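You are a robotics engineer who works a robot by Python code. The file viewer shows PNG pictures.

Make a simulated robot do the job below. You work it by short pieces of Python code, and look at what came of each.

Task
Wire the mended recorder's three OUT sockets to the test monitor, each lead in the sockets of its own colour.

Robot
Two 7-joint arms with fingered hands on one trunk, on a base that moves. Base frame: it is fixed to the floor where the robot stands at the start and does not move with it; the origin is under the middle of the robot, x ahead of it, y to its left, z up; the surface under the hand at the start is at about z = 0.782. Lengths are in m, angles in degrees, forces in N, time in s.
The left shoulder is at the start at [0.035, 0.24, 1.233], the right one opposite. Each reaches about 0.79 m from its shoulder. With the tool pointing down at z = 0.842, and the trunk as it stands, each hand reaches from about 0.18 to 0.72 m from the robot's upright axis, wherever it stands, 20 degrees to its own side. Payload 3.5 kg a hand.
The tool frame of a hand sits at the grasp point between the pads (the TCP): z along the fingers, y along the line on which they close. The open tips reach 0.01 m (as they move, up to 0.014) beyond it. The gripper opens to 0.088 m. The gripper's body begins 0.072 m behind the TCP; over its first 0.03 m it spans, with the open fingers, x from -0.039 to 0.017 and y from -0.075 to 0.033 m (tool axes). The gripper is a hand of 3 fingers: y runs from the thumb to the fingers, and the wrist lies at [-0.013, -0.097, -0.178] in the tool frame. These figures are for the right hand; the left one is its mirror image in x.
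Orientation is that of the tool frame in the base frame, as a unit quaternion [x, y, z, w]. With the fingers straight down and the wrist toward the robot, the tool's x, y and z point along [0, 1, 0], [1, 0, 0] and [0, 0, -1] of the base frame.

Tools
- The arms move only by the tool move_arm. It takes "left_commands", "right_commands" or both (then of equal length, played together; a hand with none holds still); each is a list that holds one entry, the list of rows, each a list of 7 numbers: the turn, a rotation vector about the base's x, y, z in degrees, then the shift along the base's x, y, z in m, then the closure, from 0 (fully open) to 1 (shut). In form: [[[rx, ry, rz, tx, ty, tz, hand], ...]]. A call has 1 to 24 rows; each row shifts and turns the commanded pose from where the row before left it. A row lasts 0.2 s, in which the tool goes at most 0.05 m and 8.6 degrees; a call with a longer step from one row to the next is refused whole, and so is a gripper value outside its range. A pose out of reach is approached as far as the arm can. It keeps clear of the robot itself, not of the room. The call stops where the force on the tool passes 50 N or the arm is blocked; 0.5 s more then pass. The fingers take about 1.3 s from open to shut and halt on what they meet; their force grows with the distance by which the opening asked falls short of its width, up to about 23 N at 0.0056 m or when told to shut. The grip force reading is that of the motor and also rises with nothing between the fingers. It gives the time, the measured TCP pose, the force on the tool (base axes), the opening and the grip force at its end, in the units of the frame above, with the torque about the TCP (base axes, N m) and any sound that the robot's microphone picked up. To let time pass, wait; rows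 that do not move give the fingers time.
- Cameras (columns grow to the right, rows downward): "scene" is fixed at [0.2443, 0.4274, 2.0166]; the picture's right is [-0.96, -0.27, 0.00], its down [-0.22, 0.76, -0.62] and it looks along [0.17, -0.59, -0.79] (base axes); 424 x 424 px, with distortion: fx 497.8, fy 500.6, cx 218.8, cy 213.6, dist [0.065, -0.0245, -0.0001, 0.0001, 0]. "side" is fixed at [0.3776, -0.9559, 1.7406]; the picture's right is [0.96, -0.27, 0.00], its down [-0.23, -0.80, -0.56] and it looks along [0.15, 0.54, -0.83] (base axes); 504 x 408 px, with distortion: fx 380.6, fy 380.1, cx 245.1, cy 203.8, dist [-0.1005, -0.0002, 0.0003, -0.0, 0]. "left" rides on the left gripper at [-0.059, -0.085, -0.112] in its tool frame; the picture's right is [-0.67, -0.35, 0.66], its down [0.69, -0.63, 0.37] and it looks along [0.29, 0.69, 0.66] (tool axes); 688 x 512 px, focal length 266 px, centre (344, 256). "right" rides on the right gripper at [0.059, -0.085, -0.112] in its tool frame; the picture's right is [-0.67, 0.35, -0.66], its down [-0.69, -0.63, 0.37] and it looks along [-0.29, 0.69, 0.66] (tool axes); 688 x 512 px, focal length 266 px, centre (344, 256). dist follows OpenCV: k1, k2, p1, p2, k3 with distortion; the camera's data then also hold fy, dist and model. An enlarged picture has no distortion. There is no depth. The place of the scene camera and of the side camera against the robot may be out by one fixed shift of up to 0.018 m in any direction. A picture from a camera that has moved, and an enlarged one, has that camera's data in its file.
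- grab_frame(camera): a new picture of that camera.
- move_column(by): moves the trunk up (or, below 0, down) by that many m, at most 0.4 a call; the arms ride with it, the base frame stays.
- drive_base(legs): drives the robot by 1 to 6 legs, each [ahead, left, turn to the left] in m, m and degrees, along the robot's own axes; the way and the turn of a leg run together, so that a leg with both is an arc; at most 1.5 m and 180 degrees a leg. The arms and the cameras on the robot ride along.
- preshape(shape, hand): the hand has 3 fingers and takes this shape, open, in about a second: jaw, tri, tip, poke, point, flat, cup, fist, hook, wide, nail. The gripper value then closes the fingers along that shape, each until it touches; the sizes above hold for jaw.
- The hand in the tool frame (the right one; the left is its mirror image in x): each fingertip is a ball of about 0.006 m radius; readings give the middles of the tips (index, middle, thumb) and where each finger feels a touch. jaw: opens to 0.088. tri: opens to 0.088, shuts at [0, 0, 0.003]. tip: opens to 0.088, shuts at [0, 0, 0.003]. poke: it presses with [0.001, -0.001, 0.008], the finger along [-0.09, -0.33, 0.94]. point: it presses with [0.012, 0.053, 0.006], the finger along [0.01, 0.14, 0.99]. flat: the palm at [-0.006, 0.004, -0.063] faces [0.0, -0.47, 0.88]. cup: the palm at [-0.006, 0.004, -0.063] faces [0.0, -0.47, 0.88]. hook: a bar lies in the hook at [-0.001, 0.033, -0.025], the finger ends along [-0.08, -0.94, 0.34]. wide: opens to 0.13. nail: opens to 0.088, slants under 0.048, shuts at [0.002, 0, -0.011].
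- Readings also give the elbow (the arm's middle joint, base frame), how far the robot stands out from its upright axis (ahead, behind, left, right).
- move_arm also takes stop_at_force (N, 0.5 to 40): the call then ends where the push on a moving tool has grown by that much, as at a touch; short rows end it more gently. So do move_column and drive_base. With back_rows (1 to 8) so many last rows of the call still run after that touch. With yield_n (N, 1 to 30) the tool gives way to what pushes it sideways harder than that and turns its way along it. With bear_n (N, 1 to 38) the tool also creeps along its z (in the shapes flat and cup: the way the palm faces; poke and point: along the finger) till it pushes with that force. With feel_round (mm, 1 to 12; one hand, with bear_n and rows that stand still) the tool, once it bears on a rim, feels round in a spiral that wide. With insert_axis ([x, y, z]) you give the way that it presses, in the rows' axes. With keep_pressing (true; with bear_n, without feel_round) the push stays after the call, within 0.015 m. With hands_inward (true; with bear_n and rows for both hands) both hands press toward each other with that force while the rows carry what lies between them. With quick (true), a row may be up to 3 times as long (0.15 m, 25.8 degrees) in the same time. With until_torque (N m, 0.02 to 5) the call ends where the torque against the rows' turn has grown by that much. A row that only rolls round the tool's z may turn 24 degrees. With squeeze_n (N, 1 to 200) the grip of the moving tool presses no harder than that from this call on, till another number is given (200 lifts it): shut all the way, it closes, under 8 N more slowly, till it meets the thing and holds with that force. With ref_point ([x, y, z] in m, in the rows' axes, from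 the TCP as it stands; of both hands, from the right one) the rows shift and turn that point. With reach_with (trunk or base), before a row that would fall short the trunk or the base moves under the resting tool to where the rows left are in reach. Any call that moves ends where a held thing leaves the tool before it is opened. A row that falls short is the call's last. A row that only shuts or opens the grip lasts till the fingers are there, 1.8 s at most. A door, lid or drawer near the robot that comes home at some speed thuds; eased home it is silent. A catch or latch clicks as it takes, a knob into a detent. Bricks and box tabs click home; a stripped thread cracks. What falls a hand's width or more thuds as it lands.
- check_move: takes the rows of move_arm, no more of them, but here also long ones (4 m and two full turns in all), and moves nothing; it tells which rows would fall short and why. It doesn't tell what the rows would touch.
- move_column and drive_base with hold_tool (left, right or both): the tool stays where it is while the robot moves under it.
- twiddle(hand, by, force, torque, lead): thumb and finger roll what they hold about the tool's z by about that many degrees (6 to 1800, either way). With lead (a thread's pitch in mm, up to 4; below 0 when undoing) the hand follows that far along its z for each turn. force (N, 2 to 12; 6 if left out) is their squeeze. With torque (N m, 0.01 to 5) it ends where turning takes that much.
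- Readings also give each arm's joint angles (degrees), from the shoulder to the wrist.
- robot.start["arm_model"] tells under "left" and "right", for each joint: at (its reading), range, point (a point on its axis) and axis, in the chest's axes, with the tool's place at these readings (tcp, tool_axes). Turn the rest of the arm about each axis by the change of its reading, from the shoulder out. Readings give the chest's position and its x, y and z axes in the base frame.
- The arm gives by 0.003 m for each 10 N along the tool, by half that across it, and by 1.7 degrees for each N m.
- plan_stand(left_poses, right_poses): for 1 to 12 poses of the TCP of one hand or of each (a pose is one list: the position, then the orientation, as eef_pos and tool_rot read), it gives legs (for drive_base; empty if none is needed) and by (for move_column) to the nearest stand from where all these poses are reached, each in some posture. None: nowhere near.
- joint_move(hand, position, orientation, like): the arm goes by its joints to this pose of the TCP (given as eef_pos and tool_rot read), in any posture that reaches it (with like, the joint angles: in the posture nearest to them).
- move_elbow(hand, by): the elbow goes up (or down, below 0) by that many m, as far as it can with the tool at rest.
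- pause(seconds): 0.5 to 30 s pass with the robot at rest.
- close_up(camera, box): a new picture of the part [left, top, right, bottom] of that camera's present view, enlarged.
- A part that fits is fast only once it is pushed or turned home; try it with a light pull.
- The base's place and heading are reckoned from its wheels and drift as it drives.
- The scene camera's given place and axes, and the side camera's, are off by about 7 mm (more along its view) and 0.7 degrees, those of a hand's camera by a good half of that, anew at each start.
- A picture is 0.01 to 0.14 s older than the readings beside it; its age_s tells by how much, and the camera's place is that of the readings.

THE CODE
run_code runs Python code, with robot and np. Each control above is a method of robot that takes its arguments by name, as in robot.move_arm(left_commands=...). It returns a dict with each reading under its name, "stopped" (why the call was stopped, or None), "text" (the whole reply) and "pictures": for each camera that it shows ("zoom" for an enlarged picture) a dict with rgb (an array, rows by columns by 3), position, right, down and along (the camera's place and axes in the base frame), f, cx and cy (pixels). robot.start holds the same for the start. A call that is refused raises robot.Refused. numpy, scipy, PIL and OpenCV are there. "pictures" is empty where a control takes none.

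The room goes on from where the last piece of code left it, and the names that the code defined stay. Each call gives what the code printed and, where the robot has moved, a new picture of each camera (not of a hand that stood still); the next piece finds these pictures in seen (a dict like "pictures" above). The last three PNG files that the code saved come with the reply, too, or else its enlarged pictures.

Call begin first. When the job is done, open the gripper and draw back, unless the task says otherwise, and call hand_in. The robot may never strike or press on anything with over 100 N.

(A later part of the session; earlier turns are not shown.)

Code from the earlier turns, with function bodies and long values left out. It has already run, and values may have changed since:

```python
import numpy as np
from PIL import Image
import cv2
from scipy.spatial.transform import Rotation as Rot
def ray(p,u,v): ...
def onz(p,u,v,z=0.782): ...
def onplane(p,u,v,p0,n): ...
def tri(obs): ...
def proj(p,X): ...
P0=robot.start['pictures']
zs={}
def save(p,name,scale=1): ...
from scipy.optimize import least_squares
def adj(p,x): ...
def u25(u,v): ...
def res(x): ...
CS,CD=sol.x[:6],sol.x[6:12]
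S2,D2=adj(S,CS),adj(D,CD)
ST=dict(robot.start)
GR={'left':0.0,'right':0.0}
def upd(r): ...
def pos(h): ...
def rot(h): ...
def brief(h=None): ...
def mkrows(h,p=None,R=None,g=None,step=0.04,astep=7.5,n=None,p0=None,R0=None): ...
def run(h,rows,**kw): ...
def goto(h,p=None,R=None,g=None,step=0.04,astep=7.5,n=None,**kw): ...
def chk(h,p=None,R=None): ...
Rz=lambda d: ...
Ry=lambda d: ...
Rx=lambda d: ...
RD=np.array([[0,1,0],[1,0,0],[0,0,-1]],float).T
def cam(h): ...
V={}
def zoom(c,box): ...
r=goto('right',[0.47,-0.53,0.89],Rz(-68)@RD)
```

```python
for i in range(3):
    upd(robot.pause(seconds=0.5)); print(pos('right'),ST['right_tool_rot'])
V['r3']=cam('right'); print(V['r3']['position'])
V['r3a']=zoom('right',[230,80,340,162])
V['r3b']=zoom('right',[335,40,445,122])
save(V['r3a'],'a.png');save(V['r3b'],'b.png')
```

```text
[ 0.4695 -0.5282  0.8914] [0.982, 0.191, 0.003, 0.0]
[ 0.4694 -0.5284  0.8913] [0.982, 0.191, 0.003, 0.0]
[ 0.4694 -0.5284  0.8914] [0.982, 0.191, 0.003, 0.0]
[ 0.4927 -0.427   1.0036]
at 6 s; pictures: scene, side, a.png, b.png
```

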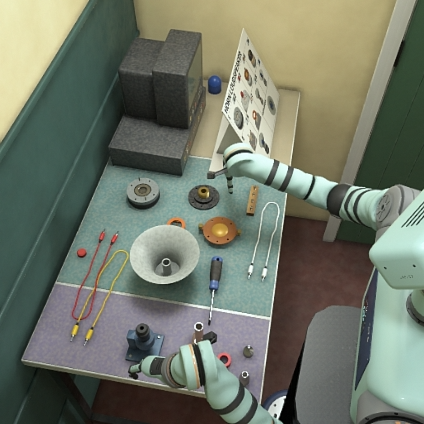

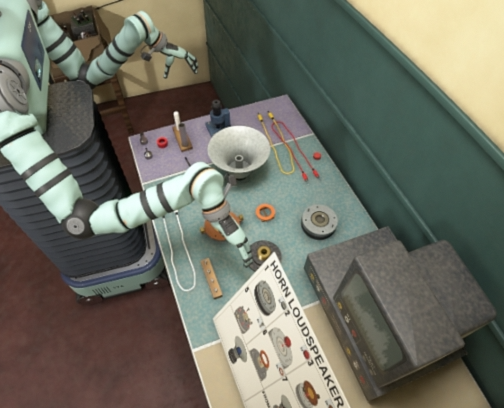

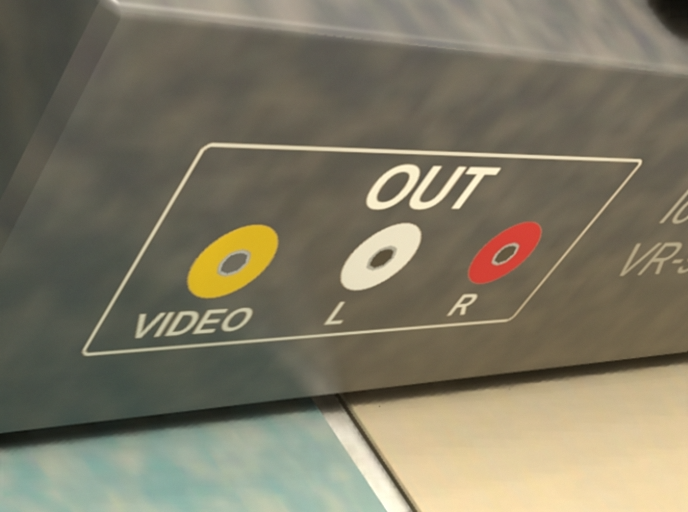

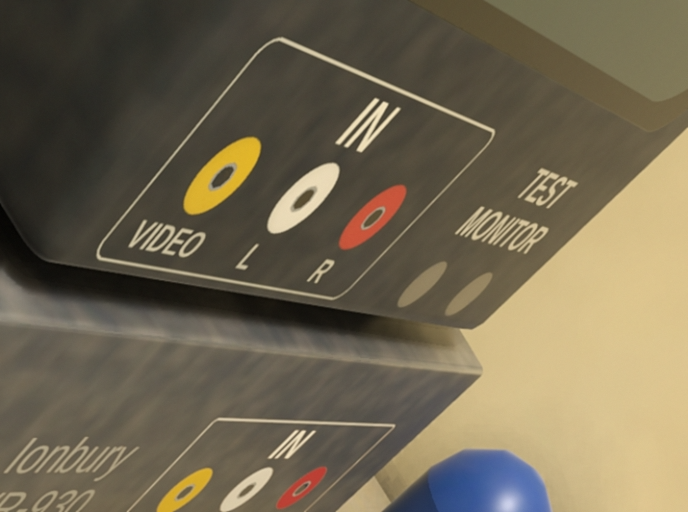

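```python
f2=adj(zs['f'],CD)
h2=lambda u,v:(u/2-0.25,v/2-0.25)
obs=dict(
oy=[(V['r2a'],273.5,293),(V['r3a'],233,262),(f2,147,66)],
ow=[(V['r2a'],392.5,246),(V['r3a'],381,257),(f2,165,101)],
orr=[(V['r2a'],495,206),(V['r3a'],505,253),(f2,182,138)],
my=[(V['r2b'],250.5,247.5),(V['r3b'],222.5,176),(f2,232,154)],
mw=[(V['r2b'],331.5,228),(V['r3b'],304,198),(f2,254,197)],
mr=[(V['r2b'],402,210.5),(V['r3b'],373,217.5),(f2,277,241)],
iy=[(V['r2b'],265,414),(V['r3b'],185,490),(f2,261,295)],
ir=[(V['r2b'],380,370),(V['r3b'],302,488),(f2,306,388)],
rc=[(V['r2a'],165,218),(V['r3a'],116,3),(D2,*u25(771,636))],
cb=[(V['r2'],*h2(532,501)),(V['r3'],*h2(580,425)),(V['r1'],352,292)],
cb2=[(V['r2'],*h2(759,326)),(V['r3'],*h2(828,313))],
g1=[(V['r2'],*h2(613,457)),(V['r3'],*h2(673,398))],
g2=[(V['r2'],*h2(738,353)),(V['r3'],*h2(806,331))],
ct=[(V['r2'],*h2(980,298)),(V['r3'],*h2(1265,21)),(S2,*u25(556,279)),(D2,*u25(686,630))],
ct2=[(V['r2'],*h2(1000,192)),(V['r3'],*h2(1115,157)),(S2,*u25(608,70))],
)
PT={}
for n,o in obs.items():
    X,e=tri(o);PT[n]=X;print(n,X,e*1000,tri(o[:2])[0])
```

```text
oy [ 0.6483 -0.6302  0.8231] [0.6696 1.3276 0.8117] [ 0.6456 -0.6253  0.8281]
ow [ 0.6509 -0.6644  0.824 ] [0.6334 0.9692 0.4503] [ 0.6486 -0.66    0.828 ]
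orr [ 0.653  -0.6985  0.8248] [0.2486 1.0908 0.9986] [ 0.6515 -0.6945  0.8279]
my [ 0.6618 -0.7418  0.901 ] [0.3437 1.2159 1.1355] [ 0.6601 -0.7368  0.9033]
mw [ 0.6645 -0.7762  0.9012] [0.3936 1.2355 1.2169] [ 0.6627 -0.7707  0.9035]
mr [ 0.6671 -0.8102  0.9015] [0.3379 0.9864 1.0464] [ 0.6658 -0.8055  0.9033]
iy [ 0.6634 -0.8309  0.8267] [0.2582 0.7202 0.5627] [ 0.6622 -0.8266  0.829 ]
ir [ 0.6686 -0.8998  0.8267] [0.3606 0.771  0.9137] [ 0.6676 -0.8954  0.8287]
rc [ 0.6466 -0.5847  0.8678] [0.98   1.4124 0.6663] [ 0.6433 -0.5802  0.8725]
cb [ 0.566  -0.6355  0.782 ] [0.1063 1.0184 0.9227] [ 0.5664 -0.6371  0.7794]
cb2 [ 0.6131 -1.0586  0.785 ] [0.7025 0.7025] [ 0.6131 -1.0586  0.785 ]
g1 [ 0.564  -0.7146  0.7883] [0.2771 0.2771] [ 0.564  -0.7146  0.7883]
g2 [ 0.5943 -0.9699  0.7879] [0.1268 0.1268] [ 0.5943 -0.9699  0.7879]
ct [ 0.5256 -0.6397  1.0515] [0.7875 0.948  1.1548 1.1614] [ 0.5255 -0.6377  1.052 ]
ct2 [ 0.573  -1.0597  1.0507] [0.4517 0.2907 0.2265] [ 0.5736 -1.0648  1.0508]
at 6 s; pictures: none, as the robot has not moved
```

```python
goto('right',[0.45,-0.45,1.0],Rz(-50)@RD)
def quat(R): return [float(x) for x in Rot.from_matrix(R).as_quat()]
YAW=4.3
def RB(phi,tilt=0,yaw=None):
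    # plug along +x tool (tilted), rolled phi about the plug's axis so the fingers point to -y
    return Rz(YAW if yaw is None else yaw)@Rx(-phi)@Ry(-tilt)@Rz(-90)@RD
print(RB(35))
for nm,ps in dict(mr=[[0.643,-0.81,0.902,*quat(RB(35))]],r1=[[0.797,-0.29,0.79,*quat(RD)]],r2=[[0.758,-0.29,0.79,*quat(RD)]],y1=[[0.738,0.0,0.79,*quat(RD)]]).items():
    r=robot.plan_stand(right_poses=ps);print(nm,{k:v for k,v in r.items() if k!='pictures'})
r=upd(robot.move_column(by=-0.1,hold_tool='both'));print(r['text'])
```

```text
[[ 0.9972  0.0614  0.043 ]
 [ 0.075  -0.8168 -0.572 ]
 [-0.      0.5736 -0.8192]]
mr {'stopped': None, 'text': 'legs: [[0.075, -0.225, 0.0]]\nby: -0.2', 'legs': [[0.075, -0.225, 0.0]], 'by': -0.2}
r1 {'stopped': None, 'text': 'legs: [[0.15, -0.225, 0.0]]\nby: -0.2', 'legs': [[0.15, -0.225, 0.0]], 'by': -0.2}
r2 {'stopped': None, 'text': 'legs: [[0.0, 0.0, 15.0]]\nby: -0.3', 'legs': [[0.0, 0.0, 15.0]], 'by': -0.3}
y1 {'stopped': None, 'text': 'legs: [[0.0, 0.0, 15.0]]\nby: -0.3', 'legs': [[0.0, 0.0, 15.0]], 'by': -0.3}
clock: 8.7
left_eef_pos: [0.4538, 0.111, 0.9548]
left_tool_rot: [0.707, 0.707, 0.0, -0.002]
left_wrist_force: [-0.1, -0.5, -0.2]
left_moment: [0.0, 0.02, 0.01]
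left_width: 0.0877
left_grip_force: 0.1
left_shape: jaw
left_fingertips: [[-0.0052, 0.0485, 0.0017], [0.0088, 0.0499, 0.0031], [-0.0004, -0.0497, 0.0017]]
left_joint angles: [22.3, -8.6, -10.5, 119.2, 29.6, -126.4, 54.6]
left_elbow: [0.1502, 0.1792, 0.9442]
left hand out of reach, approached as far as the arm can: row 1
right_eef_pos: [0.452, -0.4529, 1.0002]
right_tool_rot: [0.94, 0.341, -0.001, 0.002]
right_wrist_force: [-0.1, -0.3, -0.3]
right_moment: [-0.01, 0.0, 0.02]
right_width: 0.0878
right_grip_force: 0.0
right_shape: jaw
right_fingertips: [[0.0053, 0.0495, 0.0013], [-0.0095, 0.0495, 0.0028], [-0.0004, -0.0496, 0.0013]]
right_joint angles: [22.2, 36.2, 13.0, 113.4, 63.4, -142.4, 99.1]
right_elbow: [0.155, -0.4145, 0.9998]
trunk travel left (down, up): [-0.294, 0.161]
robot x, y, heading: [0.0029, -0.0002, -0.2]
stands out: [0.517, 0.23, 0.305, 0.512]
chest position: [-0.0056, -0.0012, 1.2193]
chest axes: [[0.9974, 0.0001, -0.0714], [0.0, 1.0, 0.0012], [0.0714, -0.0012, 0.9974]]
at 9 s; pictures: scene, right, side
```

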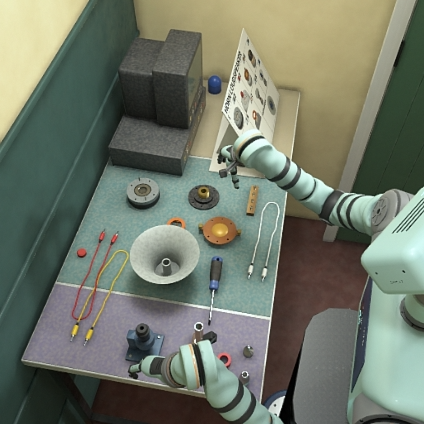

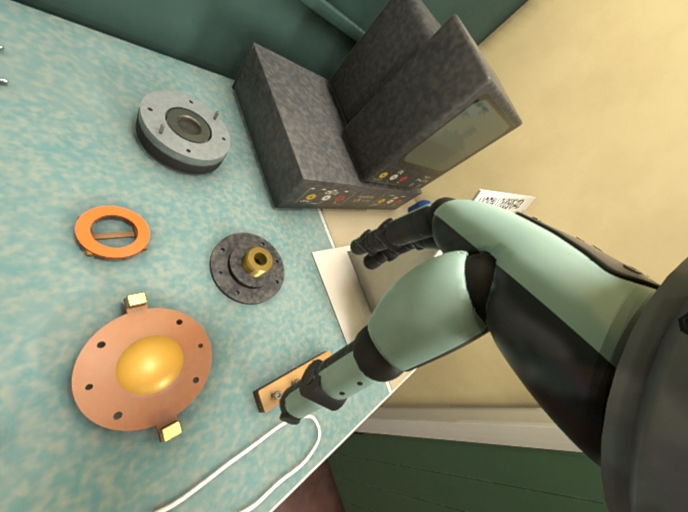

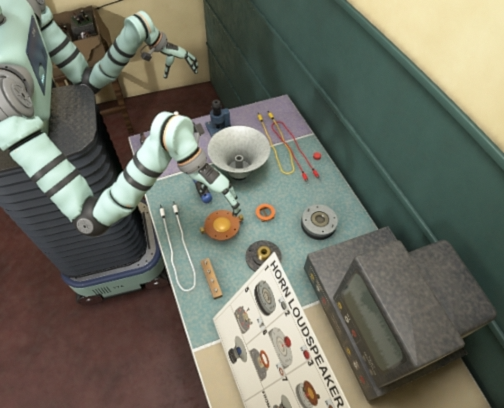

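```python
V['r4']=cam('right')
goto('left',[0.42,0.28,1.05],RD);brief('left')
zs['g']=zoom('side',[0,60,200,320]);zs['h']=zoom('scene',[230,280,424,424])
save(zs['g'],'a.png',2);save(zs['h'],'b.png',2)
print(tri([(S2,*u25(790,785)),(D2,*u25(243,355))]))
for uv in [(748,229),(717,487),(673,800),(654,1000)]: print(onz(S2,*u25(*uv)))
for uv in [(355,455),(484,876),(520,1015)]: print(onz(D2,*u25(*uv)))
```

```text
left pos [0.42   0.2793 1.0493] F [1.2, 0.9, -0.3] w 0.0877 gf 0.0 q [27.2, 31.7, 6.5, 133.4, 99.3, -156.3, 91.2] el [0.1834, 0.3861, 0.9935]
(array([ 0.16  , -0.1323,  0.9561]), array([0.0073, 0.0073]))
[ 0.3545 -1.129   0.782 ]
[ 0.2977 -0.6142  0.782 ]
[ 0.257  -0.1728  0.782 ]
[0.2297 0.0359 0.782 ]
[ 0.254 -0.168  0.782]
[ 0.3118 -0.7196  0.782 ]
[ 0.3178 -0.8517  0.782 ]
at 10 s; pictures: scene, left, side, a.png, b.png
```

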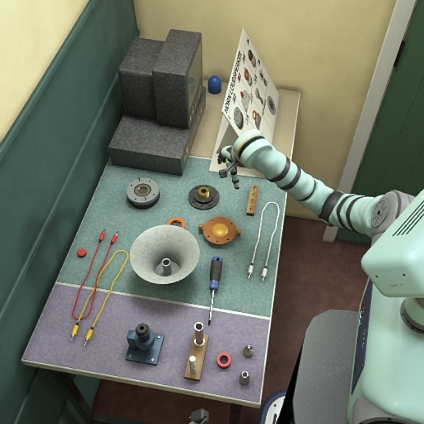

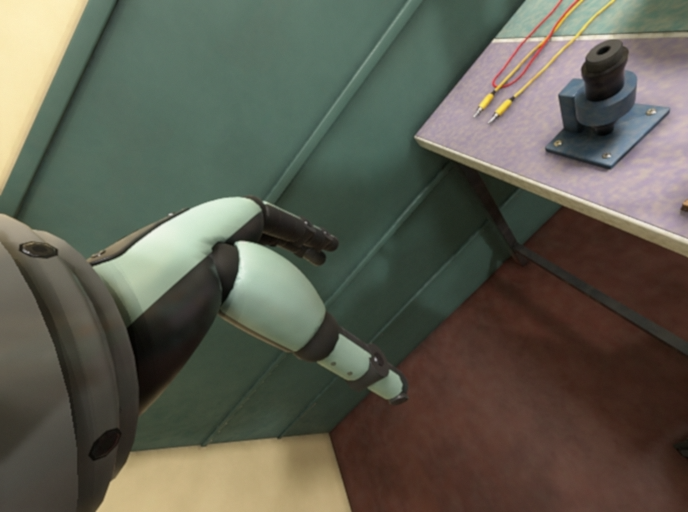

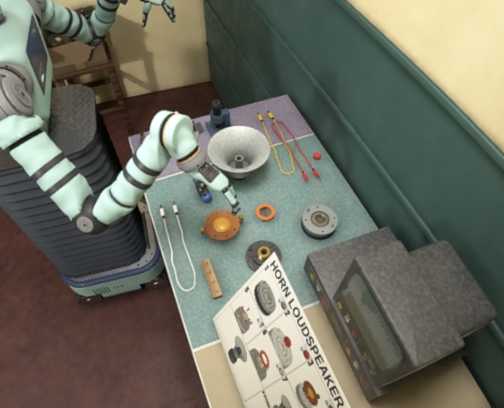

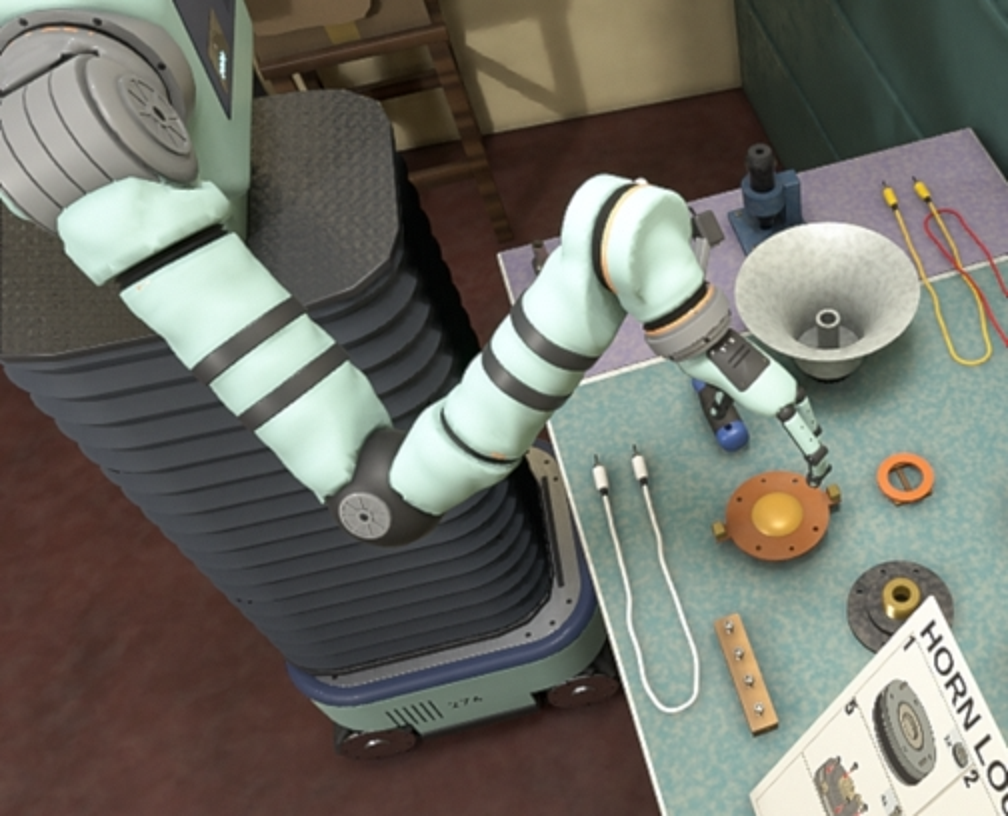

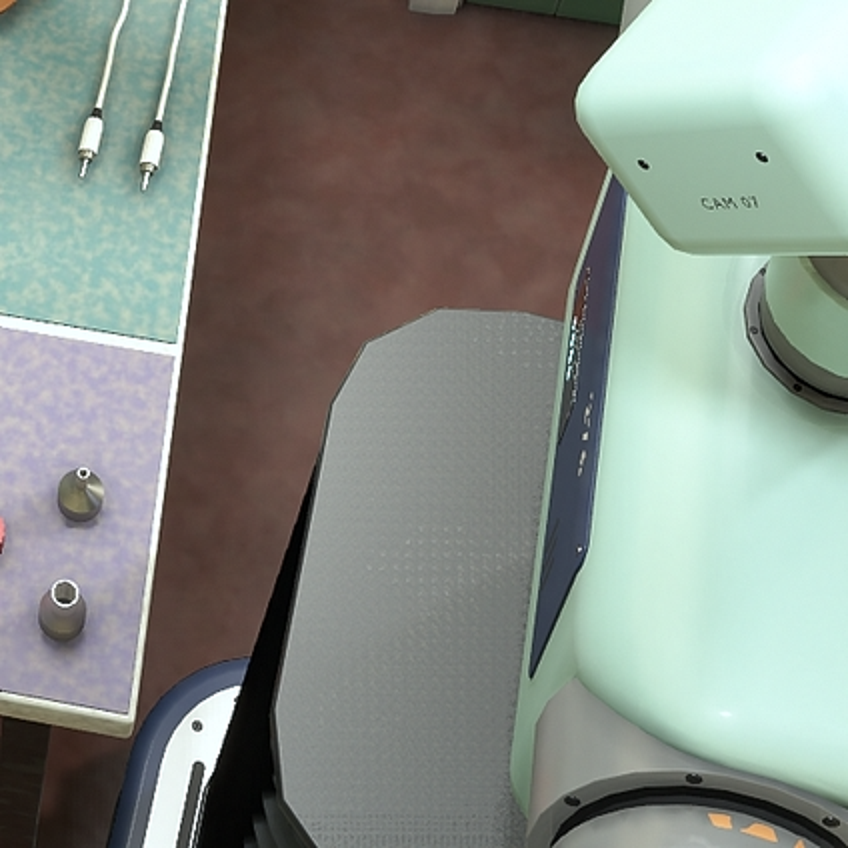

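```python
def body():
    print('base',ST['robot x, y, heading'],'chest',ST['chest position'],'tilt %.1f'%np.degrees(np.arcsin(ST['chest axes'][2][0]/1.0)),'travel',ST['trunk travel left (down, up)'],'out',ST['stands out'])
goto('right',[0.48,-0.45,0.97],Rz(-30)@RD)
goto('left',[0.52,0.28,0.97],RD)
TR=[]
for i in range(2):
    r=upd(robot.move_column(by=-0.07,hold_tool='both'));brief();body();TR.append((ST['trunk travel left (down, up)'][0],ST['chest position'],ST['chest axes']))
    print([l for l in r['text'].split('\n') if 'reach' in l])
```

```text
left pos [0.5174 0.2805 0.9731] F [-0.1, -0.7, -0.4] w 0.0877 gf 0.0 q [38.6, 27.0, 6.7, 116.6, 78.5, -140.7, 69.5] el [0.2434, 0.3514, 0.9332]
right pos [ 0.4788 -0.4495  0.9684] F [-0.1, 0.5, 1.1] w 0.0878 gf 0.1 q [24.6, 49.0, 15.2, 114.1, 77.5, -130.1, 82.9] el [0.1653, -0.4628, 0.9694]
base [0.0029, -0.0002, -0.2] chest [0.0147, -0.0009, 1.1483] tilt 8.1 travel [-0.224, 0.231] out [0.582, 0.23, 0.42, 0.535]
[]
left pos [0.5172 0.2809 0.9734] F [-0.9, 0.3, 0.0] w 0.0877 gf 0.0 q [51.4, 47.8, 2.5, 121.8, 109.4, -151.3, 96.8] el [0.2871, 0.4263, 0.9323]
right pos [ 0.4793 -0.4493  0.9687] F [-0.2, 0.6, -0.4] w 0.0878 gf 0.2 q [30.4, 65.3, 19.5, 118.1, 101.8, -140.3, 99.1] el [0.1889, -0.5051, 0.9613]
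base [0.0029, -0.0002, -0.2] chest [0.0444, -0.001, 1.0733] tilt 13.7 travel [-0.154, 0.301] out [0.582, 0.233, 0.502, 0.581]
[]
at 17 s; pictures: scene, right, left, side
```

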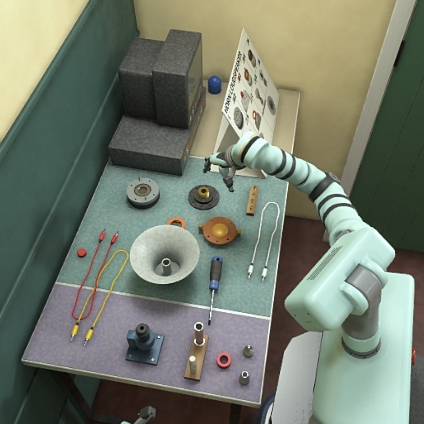

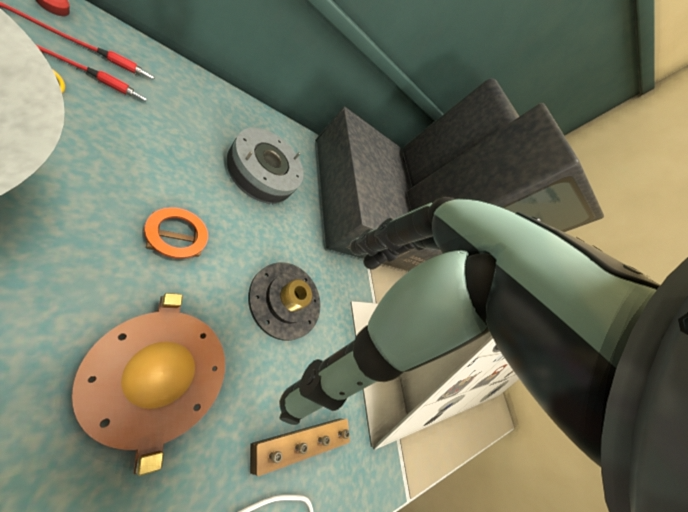

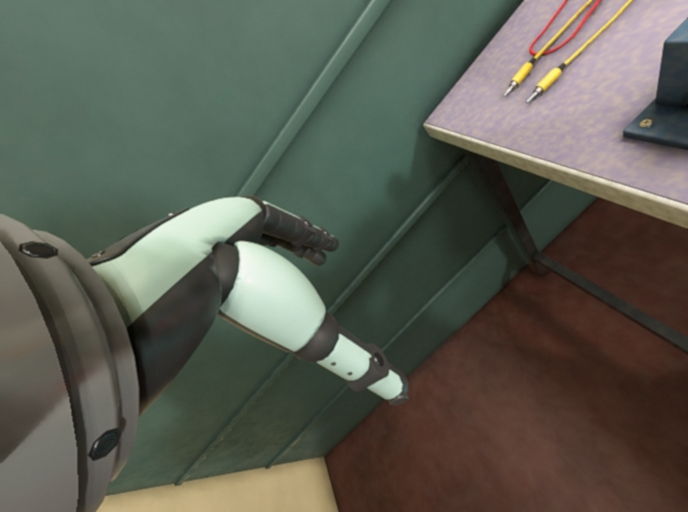

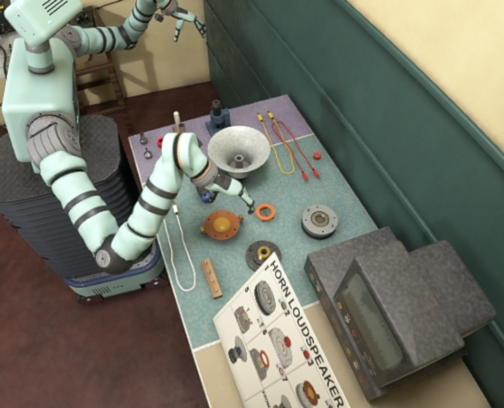

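```python
AM=robot.start['arm_model']
def chest(): return np.array(ST['chest position'],float),np.array(ST['chest axes'],float).T
def fk(h,q,ch=None):
    m=AM[h];c,C=chest() if ch is None else ch
    R=np.eye(3);t=np.zeros(3);pts=[]
    for i in range(7):
        p=np.array(m['point'][i]);a=np.array(m['axis'][i]);a=a/np.linalg.norm(a)
        pts.append(R@p+t)
        Ri=Rot.from_rotvec(a*np.radians(q[i]-m['at'][i])).as_matrix()
        t=R@(p-Ri@p)+t;R=R@Ri
    P=R@np.array(m['tcp'])+t;RR=R@np.array(m['tool_axes']).T
    return C@P+c,C@RR,np.array(pts)@C.T+c
for h in('left','right'):
    P,R,pts=fk(h,ST[h+'_joint angles']);print(P-pos(h),np.degrees(Rot.from_matrix(R@rot(h).T).magnitude()),pts[3]-ST[h+'_elbow'],pts[1],pts[5])
print(ST['chest axes'],TR)
def ik(h,p,R,q0=None,ch=None,elbow=None,we=0.02):
    q0=np.array(ST[h+'_joint angles'] if q0 is None else q0,float);rg=np.array(AM[h]['range'])
    def f(q):
        P,RR,pts=fk(h,q,ch)
        r=[*(P-p),*(0.2*Rot.from_matrix(RR@R.T).as_rotvec()),*(2e-5*(q-q0))]
        if elbow is not None: r+=list(we*(pts[3]-elbow))
        return r
    s=least_squares(f,np.clip(q0,rg[:,0]+3,rg[:,1]-3),bounds=(rg[:,0]+2,rg[:,1]-2),x_scale=50)
    P,RR,pts=fk(h,s.x,ch)
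    return s.x,np.linalg.norm(P-p),pts
def stand(x,y,hd,down):
    # down: trunk lowered from the start
    d=[0,0.015,0.085,0.155,0.31];cx=[-0.0141,-0.0085,0.0118,0.0415,0.10];cz=[1.2333,1.2193,1.1483,1.0733,0.915];tl=[3.4,4.1,8.1,13.7,25]
    return Rz(hd)@np.array([np.interp(down,d,cx),0,np.interp(down,d,cz)])+[x,y,0],Rz(hd)@Ry(np.interp(down,d,tl))
for y,hd,dn in [(-0.3,6,.155),(-0.3,6,.22),(-0.2,6,.22),(-0.35,6,.155)]:
    ch=stand(0.015-0.107*y,y,hd,dn);print('stand',y,hd,dn)
    for nm,p,R in [('mr',[0.648,-0.81,0.902],RB(35)),('or',[0.635,-0.697,0.826],RB(10)),('r1',[0.797,-0.29,0.791],RD),('r2',[0.758,-0.29,0.791],RD),('w',[0.30,-0.305,0.791],RD)]:
        q,e,pts=ik('right',np.array(p),R,ch=ch,q0=[40,40,10,80,60,-120,90]);print('  ',nm,q.round(0),round(e,4),pts[3].round(3),pts[5].round(3))
```

```text
[-0.0006  0.0004  0.0023] 0.2080148074057086 [ 0.0046  0.0007 -0.0002] [0.0983 0.2386 1.0686] [0.419  0.2945 1.1531]
[-0.0004  0.0008  0.0034] 0.1892370454736988 [ 0.003   0.0002 -0.0003] [ 0.092  -0.2392  1.0657] [ 0.3874 -0.4109  1.1493]
[[0.9715, 0.0001, -0.2369], [0.0, 1.0, 0.0005], [0.2369, -0.0005, 0.9715]] [(-0.224, [0.0147, -0.0009, 1.1483], [[0.99, 0.0001, -0.1412], [0.0, 1.0, 0.0005], [0.1412, -0.0005, 0.99]]), (-0.154, [0.0444, -0.001, 1.0733], [[0.9715, 0.0001, -0.2369], [0.0, 1.0, 0.0005], [0.2369, -0.0005, 0.9715]])]
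stand -0.3 6 0.155
   mr [  44.   44.   -1.   84.   18. -137.  122.] 0.0 [ 0.357 -0.685  0.896] [ 0.622 -0.63   0.992]
   or [  46.   21.   14.   90.   23. -149.  125.] 0.0 [ 0.362 -0.587  0.846] [ 0.613 -0.572  0.984]
   r1 [ 83.   8. -23.  31.  33. -72.  57.] 0.0001 [ 0.447 -0.439  0.981] [ 0.7   -0.303  0.969]
   r2 [ 72.  11. -25.  55.  36. -88.  66.] 0.0 [ 0.433 -0.473  0.93 ] [ 0.661 -0.303  0.969]
   w [-38. -21. -65. 142. -36. -91.  41.] 0.0012 [-0.053 -0.405  0.875] [ 0.203 -0.316  0.968]
stand -0.3 6 0.22
   mr [  50.   45.    7.   93.   21. -146.  115.] 0.0 [ 0.387 -0.686  0.836] [ 0.622 -0.63   0.992]
   or [  56.   18.   23.   99.   19. -159.  116.] 0.0 [ 0.405 -0.556  0.787] [ 0.613 -0.572  0.984]
   r1 [ 83.  13. -20.  54.  41. -96.  66.] 0.0 [ 0.473 -0.463  0.896] [ 0.7   -0.303  0.969]
   r2 [  76.   14.  -20.   70.   44. -107.   74.] 0.0 [ 0.461 -0.479  0.863] [ 0.661 -0.303  0.969]
   w [ 168.   12. -109.  142.  109.  -59.  170.] 0.0218 [ 0.322 -0.36   1.254] [ 0.242 -0.277  0.991]
stand -0.2 6 0.22
   mr [  48.   61.    4.   79.   26. -125.  111.] 0.0 [ 0.355 -0.643  0.887] [ 0.622 -0.63   0.992]
   or [  51.   36.   22.   89.   33. -149.  115.] 0.0 [ 0.382 -0.552  0.814] [ 0.613 -0.572  0.984]
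   r1 [ 76.  23. -15.  64.  47. -98.  58.] 0.0 [ 0.46  -0.429  0.876] [ 0.7   -0.303  0.969]
   r2 [  70.   24.  -15.   78.   51. -108.   66.] 0.0 [ 0.443 -0.445  0.848] [ 0.661 -0.303  0.969]
   w [ 168.    4. -117.  142.  113.  -58.  170.] 0.0645 [ 0.304 -0.23   1.235] [ 0.247 -0.189  0.956]
stand -0.35 6 0.155
   mr [  45.   36.   -0.   89.   15. -145.  124.] 0.0 [ 0.369 -0.701  0.876] [ 0.622 -0.63   0.992]
   or [  48.   13.   13.   92.   18. -153.  127.] 0.0 [ 0.367 -0.593  0.838] [ 0.613 -0.572  0.984]
   r1 [ 93.   1. -29.  11.  35. -61.  57.] 0.0042 [ 0.443 -0.435  1.023] [ 0.694 -0.306  0.968]
   r2 [ 78.   5. -26.  45.  33. -84.  69.] 0.0 [ 0.438 -0.483  0.951] [ 0.661 -0.303  0.969]
   w [   8.   -8.  -69.  134.   17. -158.  111.] 0.0 [ 0.127 -0.512  0.772] [ 0.203 -0.318  0.969]
at 17 s; pictures: none, as the robot has not moved
```

```python
# horn rim: fit circle (cx,cy,z,r) to rim pixels in both fixed cameras
rimS=[u25(326,640),u25(412,562),u25(499,632),u25(412,711),u25(350,585),u25(475,690)]
rimD=[u25(520,372),u25(597,315),u25(676,370),u25(600,431)]
rimR=[(143,150),(100,67),(88,213),(30,10)]
def f(x):
    r=[]
    for p,uvs in((S2,rimS),(D2,rimD),(V['r1'],rimR)):
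        for uv in uvs:
            X=onz(p,*uv,x[2]);r.append(np.hypot(X[0]-x[0],X[1]-x[1])-x[3])
    return r
s=least_squares(f,[.56,-.22,.9,.1]);print(s.x,np.round(s.fun,4))
V['l1']=cam('left');V['r5']=cam('right')
V['l1a']=zoom('left',[470,0,630,120]);V['r5a']=zoom('right',[60,30,170,112])
save(V['l1a'],'a.png');save(V['r5a'],'b.png')
```

```text
[ 0.5619 -0.2185  0.9034  0.0919] [-0.0006  0.0042 -0.0002 -0.0011  0.0052  0.0032 -0.0005 -0.001   0.0006
  0.0013 -0.0041 -0.0056 -0.0019  0.0007]
at 17 s; pictures: a.png, b.png
```

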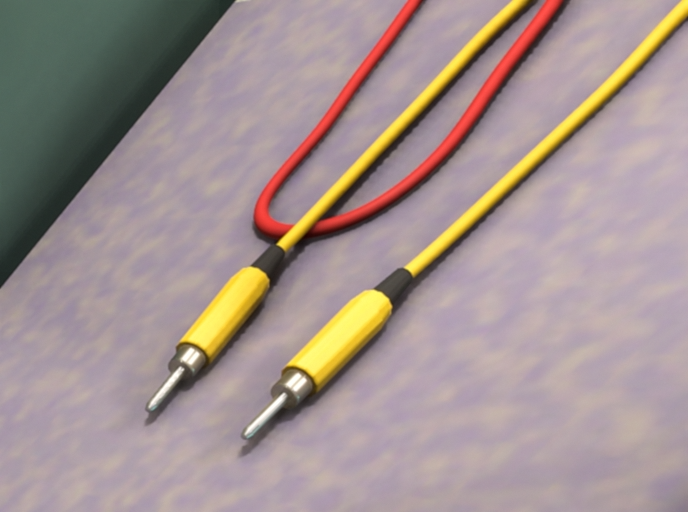

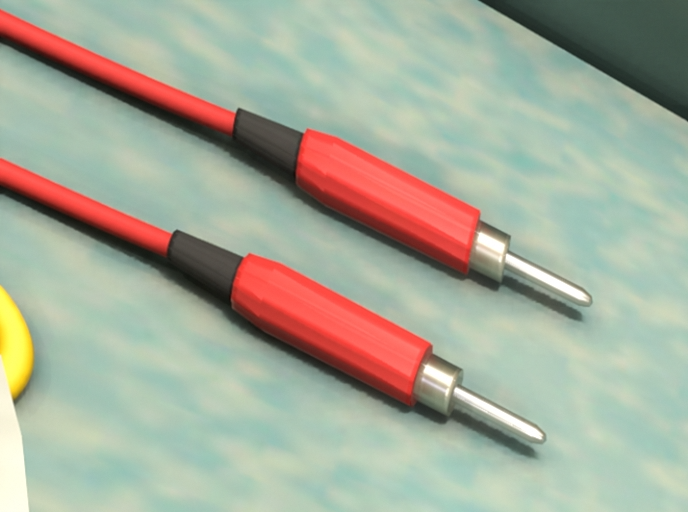

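```python
p=V['r5a']
for nm,uv in dict(r1=[(592,301),(505,258),(474,242),(298,157),(236,123)],r2=[(546,438),(455,393),(423,375),(236,281),(172,245)]).items():
    X=np.array([onz(p,*q,0.7885) for q in uv]);print(nm,X[0],X[-1],np.linalg.norm(X-X[0],axis=1)*1000,np.degrees(np.arctan2(*(X[0]-X[-1])[1::-1])))
def wid(p,a,b,X):
    o,d=ray(p,*a);o,e=ray(p,*b);return np.arccos(d@e)*np.linalg.norm(X-o)*1000
print('body',wid(p,(375,312),(344,372),X[2]),'pin',wid(p,(500,409),(493,423),X[1]),'collar',wid(p,(450,364),(432,408),X[1]),'cable',wid(p,(100,201),(90,223),X[4]))
p=V['l1a']
for nm,uv in dict(y1=[(148,411),(184,367),(194,354),(258,274),(279,249)],y2=[(243,438),(287,394),(300,382),(381,297),(408,273)]).items():
    X=np.array([onz(p,*q,0.7885) for q in uv]);print(nm,X[0],X[-1],np.linalg.norm(X-X[0],axis=1)*1000,np.degrees(np.arctan2(*(X[0]-X[-1])[1::-1])))
def ortho(p,x0,x1,y0,y1,z=0.785,s=2000):
    # top view: picture up = +x, picture right = -y
    xs=x1-(np.arange(int((x1-x0)*s))+.5)/s; ys=y1-(np.arange(int((y1-y0)*s))+.5)/s
    G=np.stack([*np.meshgrid(xs,ys,indexing='ij'),np.full((len(xs),len(ys)),z)],-1)-p['position']
    w=G@p['along'];x=G@p['right']/w;y=G@p['down']/w
    if p.get('dist') is not None:
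        k=p['dist'];r2=x*x+y*y;q=1+k[0]*r2+k[1]*r2*r2;x=x*q;y=y*q
    u=p['cx']+p['f']*x;v=p['cy']+p.get('fy',p['f'])*y;u[w<=0]=-99
    im=cv2.remap(np.ascontiguousarray(p['rgb']).astype(np.uint8),u.astype(np.float32),v.astype(np.float32),cv2.INTER_CUBIC)
    for gx in np.arange(np.ceil(x0*20)/20,x1,0.05):
        r=int((x1-gx)*s);cv2.line(im,(0,r),(12,r),(255,255,255),1);cv2.putText(im,'%.2f'%gx,(14,r+4),0,0.4,(255,255,255),1)
        for gy in np.arange(np.ceil(y0*20)/20,y1,0.05):
            cv2.drawMarker(im,(int((y1-gy)*s),r),(0,0,255),0,6,1)
    for gy in np.arange(np.ceil(y0*20)/20,y1,0.05):
        c=int((y1-gy)*s);cv2.putText(im,'%.2f'%gy,(c-18,12),0,0.4,(255,255,255),1)
    return im
Image.fromarray(ortho(adj(zs['b'],CD),0.6,0.9,-0.36,0.08,s=2500)).save('a.png')
Image.fromarray(ortho(adj(zs['a'],CS),0.6,0.9,-0.36,0.08,s=2500)).save('b.png')
```

```text
r1 [ 0.7979 -0.3136  0.7885] [ 0.7917 -0.2606  0.7885] [ 0.     14.1387 19.0158 44.8032 53.4191] -83.36110072166763
r2 [ 0.756  -0.3164  0.7885] [ 0.7555 -0.2629  0.7885] [ 0.     13.9906 18.8551 44.9529 53.513 ] -89.43874538030536
body 12.05598319548769 pin 2.9154925535221174 collar 8.617665657412603 cable 3.9947871355309785
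y1 [0.7411 0.0333 0.7885] [ 0.7498 -0.0222  0.7885] [ 0.     15.5849 20.1325 47.7366 56.2033] 98.8601991336015
y2 [0.7047 0.0336 0.7885] [ 0.7053 -0.0203  0.7885] [ 0.     14.8462 18.8907 46.1988 53.837 ] 90.67325903503591
at 17 s; pictures: a.png, b.png
```

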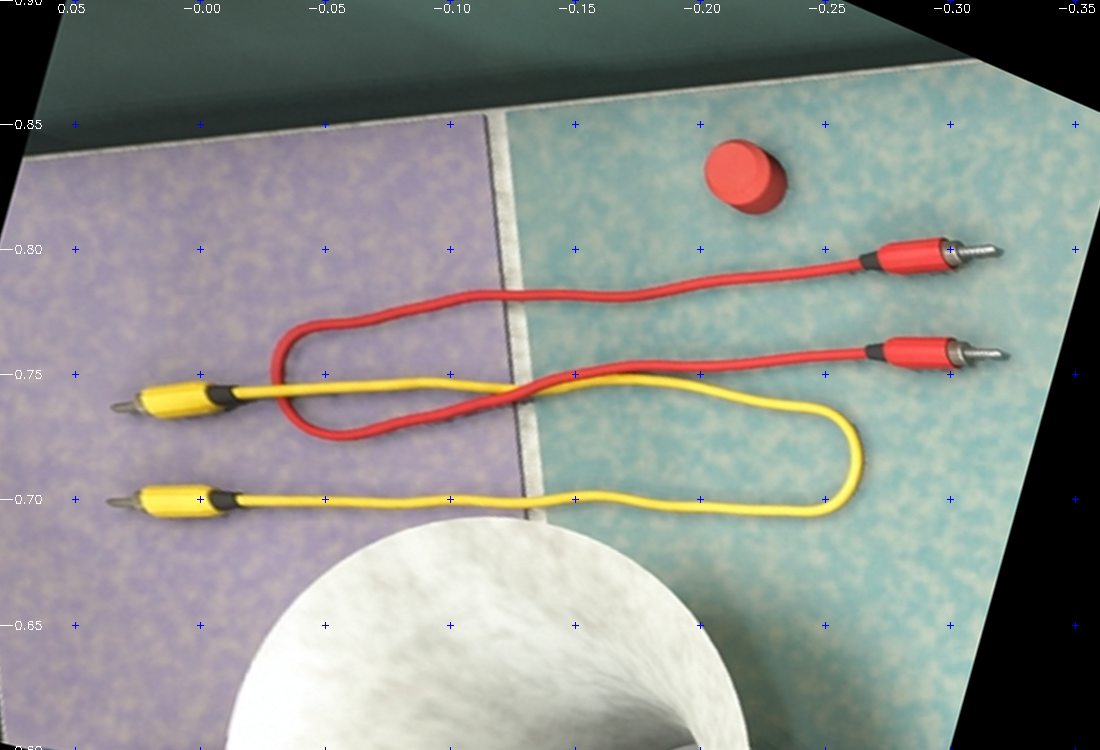

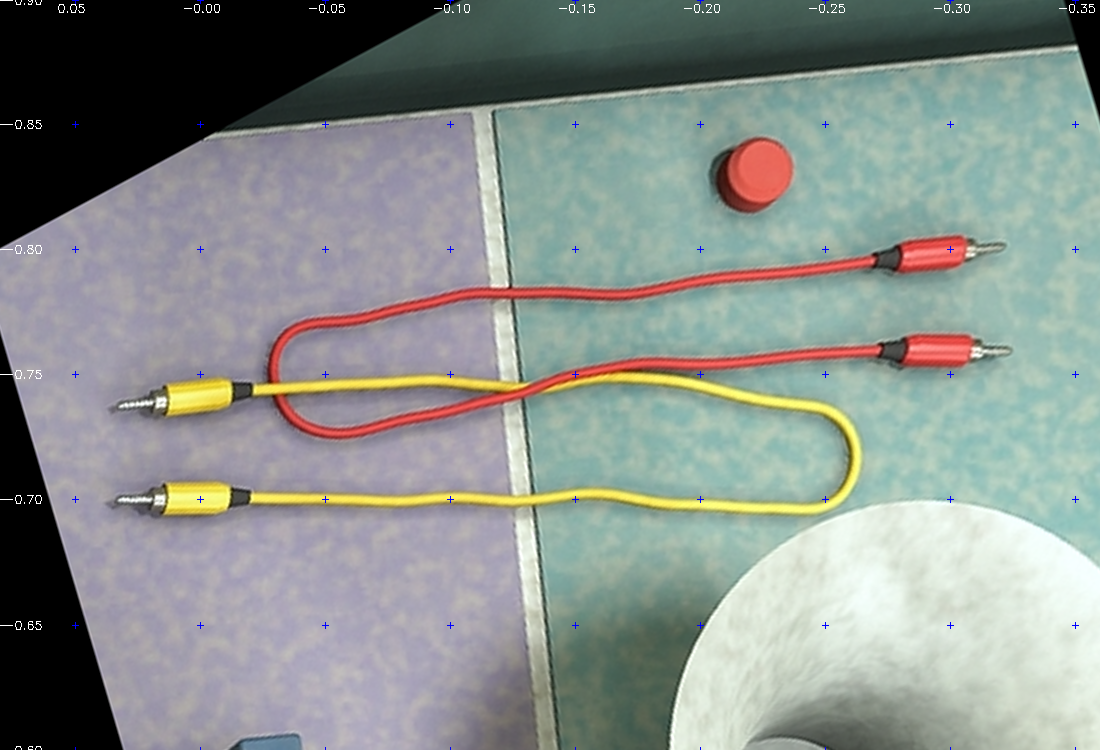

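```python
# camera-in-tool nominal
def camframe(p): return np.array([p['right'],p['down'],p['along']]).T
NOM={}
for h in('left','right'):
    p=P0[h];R=Rot.from_quat(robot.start[h+'_tool_rot']).as_matrix()
    NOM[h]=(R.T@(p['position']-robot.start[h+'_eef_pos']),R.T@camframe(p));print(NOM[h])
CAL={'left':np.zeros(6),'right':np.zeros(6)}
def corr(p,x):
    # x: shift (3) and turn (3) in the camera's own axes
    C=camframe(p);C2=C@Rot.from_rotvec(x[3:6]).as_matrix();q=dict(p)
    q['position']=p['position']+C@x[:3];q['right'],q['down'],q['along']=C2.T;return q
sift=cv2.SIFT_create(nfeatures=3000,contrastThreshold=0.015)
def feats(p,h):
    g=cv2.cvtColor(np.ascontiguousarray(p['rgb']).astype(np.uint8),cv2.COLOR_RGB2GRAY)
    m=np.full(g.shape,255,np.uint8)
    poly=np.array([[270,425],[275,385],[365,320],[345,255],[350,230],[440,190],[540,210],[688,260],[688,512],[600,512],[490,345],[310,425]])
    if h=='left': poly[:,0]=688-poly[:,0]
    cv2.fillPoly(m,[poly],0)
    k,d=sift.detectAndCompute(g,m);return np.array([q.pt for q in k])+0.25,d
def rays(p,uv):
    d=p['along']+((uv[:,:1]-p['cx'])/p['f'])*p['right']+((uv[:,1:]-p['cy'])/p['f'])*p['down'];return d/np.linalg.norm(d,axis=1)[:,None]
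def epi(p,q,a,b):
    d=rays(p,a);e=rays(q,b);t=q['position']-p['position'];t=t/np.linalg.norm(t)
    n1=np.cross(t,d);n2=np.cross(t,e);return (n1*e).sum(1)/np.sqrt((n1**2).sum(1)+(n2**2).sum(1))
def pairs(names,h):
    F={n:feats(V[n],h) for n in names};out=[]
    for i,n in enumerate(names):
        for m in names[i+1:]:
            ms=cv2.BFMatcher().knnMatch(F[n][1],F[m][1],k=2);ms=[a for a,b in ms if a.distance<0.75*b.distance]
            if not ms: continue
            a=F[n][0][[x.queryIdx for x in ms]];b=F[m][0][[x.trainIdx for x in ms]]
            ok=abs(epi(V[n],V[m],a,b))<0.012
            if ok.sum()>=8: out.append((n,m,a[ok],b[ok]));print(n,m,ok.sum(),end='; ')
    return out
PR=pairs(['r0','r1','r2','r3','r4','r5'],'right')
def calib(PR,x0=np.zeros(6)):
    def f(x):
        return np.r_[np.concatenate([epi(corr(V[n],x),corr(V[m],x),a,b)/0.002/np.sqrt(max(1,len(a)/30)) for n,m,a,b in PR]),x[:3]/0.003,x[3:]/0.005]
    s=least_squares(f,x0,loss='soft_l1',x_scale=0.003);J=s.jac
    print('\n',s.x,np.sqrt(np.diag(np.linalg.inv(J.T@J))),np.median(abs(f(np.zeros(6)))),np.median(abs(s.fun)));return s.x
xr=calib(PR)
```

```text
(array([-0.0601, -0.0856, -0.1112]), array([[-0.6725,  0.6831,  0.2849],
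       [-0.3464, -0.6308,  0.6944],
       [ 0.654 ,  0.3681,  0.6608]]))
(array([ 0.0606, -0.0847, -0.1128]), array([[-0.6684, -0.6867, -0.2857],
       [ 0.3501, -0.6295,  0.6936],
       [-0.6562,  0.3637,  0.6612]]))
r0 r1 87; r0 r3 9; r0 r4 52; r0 r5 53; r1 r2 143; r1 r3 126; r1 r4 535; r1 r5 606; r2 r3 310; r2 r4 343; r2 r5 194; r3 r4 236; r3 r5 173; r4 r5 577; 
 [ 0.0023 -0.0021  0.002  -0.0052  0.0025  0.0139] [0.0026 0.0016 0.0026 0.0015 0.0012 0.0016] 0.2254991285828053 0.09968864321047291
at 17 s; pictures: none, as the robot has not moved
```

```python
CAL['right']=xr
r=upd(robot.move_column(by=-0.05,hold_tool='both'));body()
def RG(ang,tilt=0,lean=0):
    # tool x along heading ang (deg), fingers down; tilt>0: fingers lean toward +x tool; lean>0: fingers lean toward +y tool
    return Rz(ang-90)@RD@Ry(tilt)@Rx(-lean)
Rg=RG(97,tilt=-4,lean=4);print(Rg)
for p in([0.742,0.002,0.85],[0.742,0.002,0.79],[0.755,-0.07,0.79]):
    q,e,pts=ik('left',np.array(p),Rg);print(q.round(0),e,pts[3],pts[5])
chk('left',[0.755,-0.07,0.79],Rg)
```

```text
base [0.0029, -0.0002, -0.2] chest [0.0676, -0.0006, 1.017] tilt 18.4 travel [-0.104, 0.351] out [0.582, 0.24, 0.542, 0.601]
[[-0.1216  0.9895  0.0777]
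 [ 0.9901  0.1264 -0.0606]
 [-0.0698  0.0696 -0.9951]]
[ 95.  18. -44.  55.  58. -92.  84.] 3.186604304399024e-05 [0.425  0.2054 0.9625] [0.6308 0.0131 1.0193]
[ 90.  17. -48.  53.  53. -84.  83.] 3.395746765912532e-05 [0.4185 0.2053 0.9357] [0.6308 0.0131 0.9593]
[107.  -3. -62.  12.  63. -63.  72.] 0.003051527970269626 [0.3917 0.0861 0.9897] [ 0.6395 -0.056   0.9585]
left hand would fall short: row 12 (row 12: the arm is stretched; short by 0.004 m and 0.0 degrees; the last pose is in reach with the trunk moved by -0.1 m; with reach_with the robot looks for a place from which the rows are in reach)
left fingertips at the last pose, as now bent (base frame): [[0.805, -0.068, 0.79], [0.804, -0.055, 0.788], [0.706, -0.076, 0.784]]
at 18 s; pictures: scene, side
```

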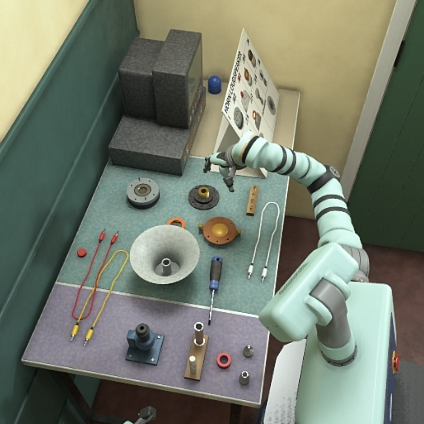

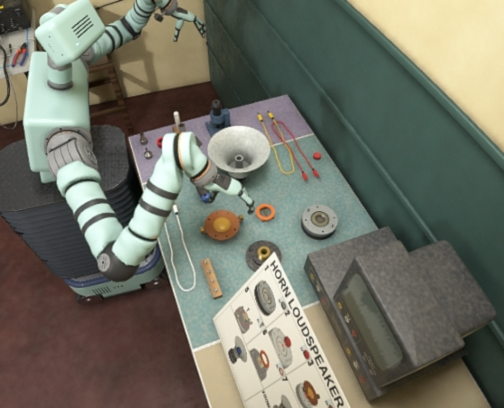

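```python
goto('right',[0.53,-0.44,0.98],Rz(-20)@RD)
goto('left',[0.56,0.22,0.98],RD)
r=upd(robot.drive_base(legs=[[0.010,-0.10,5.0]],hold_tool='both'));print(r['text'])
V['r6']=cam('right');V['l2']=cam('left')
```

```text
clock: 22.5
left_eef_pos: [0.5581, 0.225, 0.9785]
left_tool_rot: [0.704, 0.71, -0.001, -0.001]
left_wrist_force: [0.0, -0.2, 0.5]
left_moment: [-0.03, 0.0, 0.01]
left_width: 0.0877
left_grip_force: 0.1
left_shape: jaw
left_fingertips: [[-0.0052, 0.0485, 0.0017], [0.0088, 0.0499, 0.0031], [-0.0004, -0.0497, 0.0017]]
left_joint angles: [70.4, 61.3, -7.7, 110.8, 112.7, -136.4, 87.4]
left_elbow: [0.3072, 0.3768, 0.959]
right_eef_pos: [0.5321, -0.4367, 0.9762]
right_tool_rot: [0.817, 0.577, -0.003, -0.002]
right_wrist_force: [0.2, -0.2, -0.2]
right_moment: [0.01, -0.01, 0.03]
right_width: 0.0878
right_grip_force: 0.1
right_shape: jaw
right_fingertips: [[0.0053, 0.0495, 0.0013], [-0.0095, 0.0495, 0.0028], [-0.0004, -0.0496, 0.0013]]
right_joint angles: [42.5, 87.9, 10.9, 122.8, 119.3, -131.1, 108.7]
right_elbow: [0.2693, -0.6053, 1.0123]
trunk travel left (down, up): [-0.106, 0.349]
robot x, y, heading: [0.0105, -0.1016, 5.4]
stands out: [0.635, 0.245, 0.526, 0.598]
chest position: [0.0823, -0.0927, 1.0137]
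chest axes: [[0.9443, 0.0867, -0.3176], [-0.0913, 0.9958, 0.0002], [0.3163, 0.0288, 0.9482]]
at 22 s; pictures: scene, right, left, side
```

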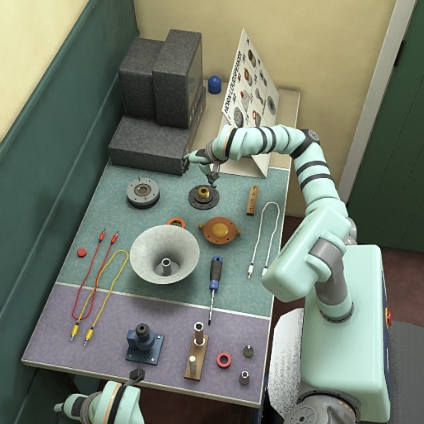

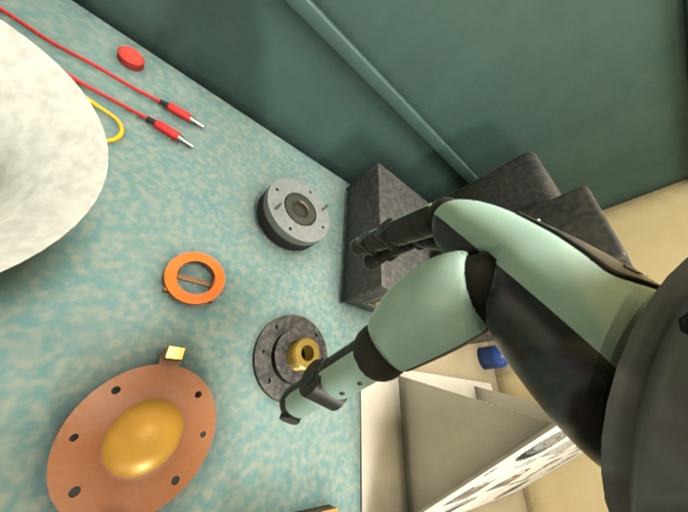

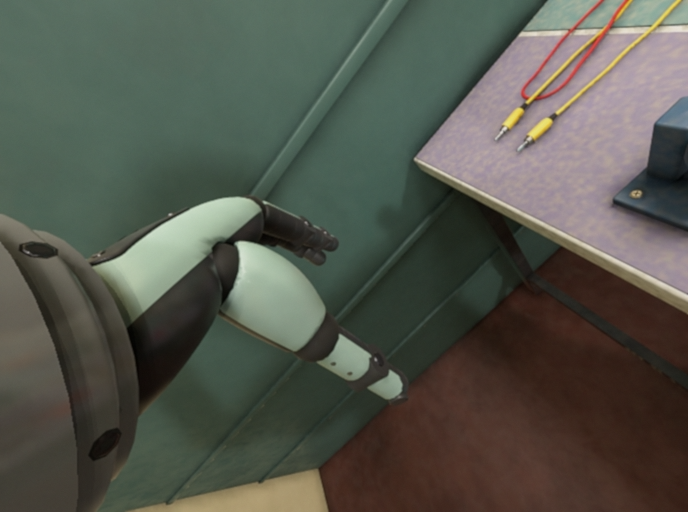

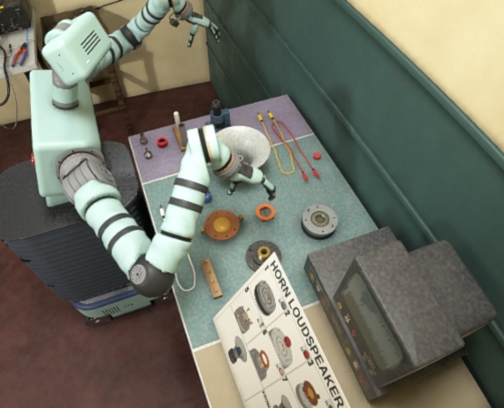

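```python
goto('left',[0.72,0.10,0.93],RG(97,tilt=-4,lean=2),g=0.66);brief('left')
V['l3']=cam('left')
upd(robot.move_elbow(hand='left',by=0.06));brief('left')
goto('left',[0.742,0.002,0.84],RG(97,tilt=-4,lean=2));brief('left');print(ST['left_fingertips'])
V['l4']=cam('left');save(V['l4'],'a.png',2)
```

```text
left pos [0.7174 0.0998 0.931 ] F [0.3, 0.5, -0.3] w 0.0315 gf 0.0 q [86.3, 31.6, -21.0, 76.1, 70.6, -115.5, 74.2] el [0.4048, 0.233, 0.9483]
left pos [0.7174 0.0993 0.9308] F [0.2, 0.1, -1.2] w 0.0293 gf 0.0 q [94.4, 44.4, -44.2, 76.7, 82.3, -100.5, 78.8] el [0.3957, 0.2715, 1.004]
left pos [0.7414 0.0016 0.8389] F [0.0, -0.2, -0.4] w 0.0293 gf 0.0 q [93.1, 27.8, -50.4, 64.2, 67.6, -89.4, 80.8] el [0.4147, 0.1975, 0.9672]
[[-0.006, 0.0211, 0.0029], [0.0092, 0.0213, 0.003], [0.0007, -0.0208, 0.0026]]
at 27 s; pictures: scene, left, side, a.png
```

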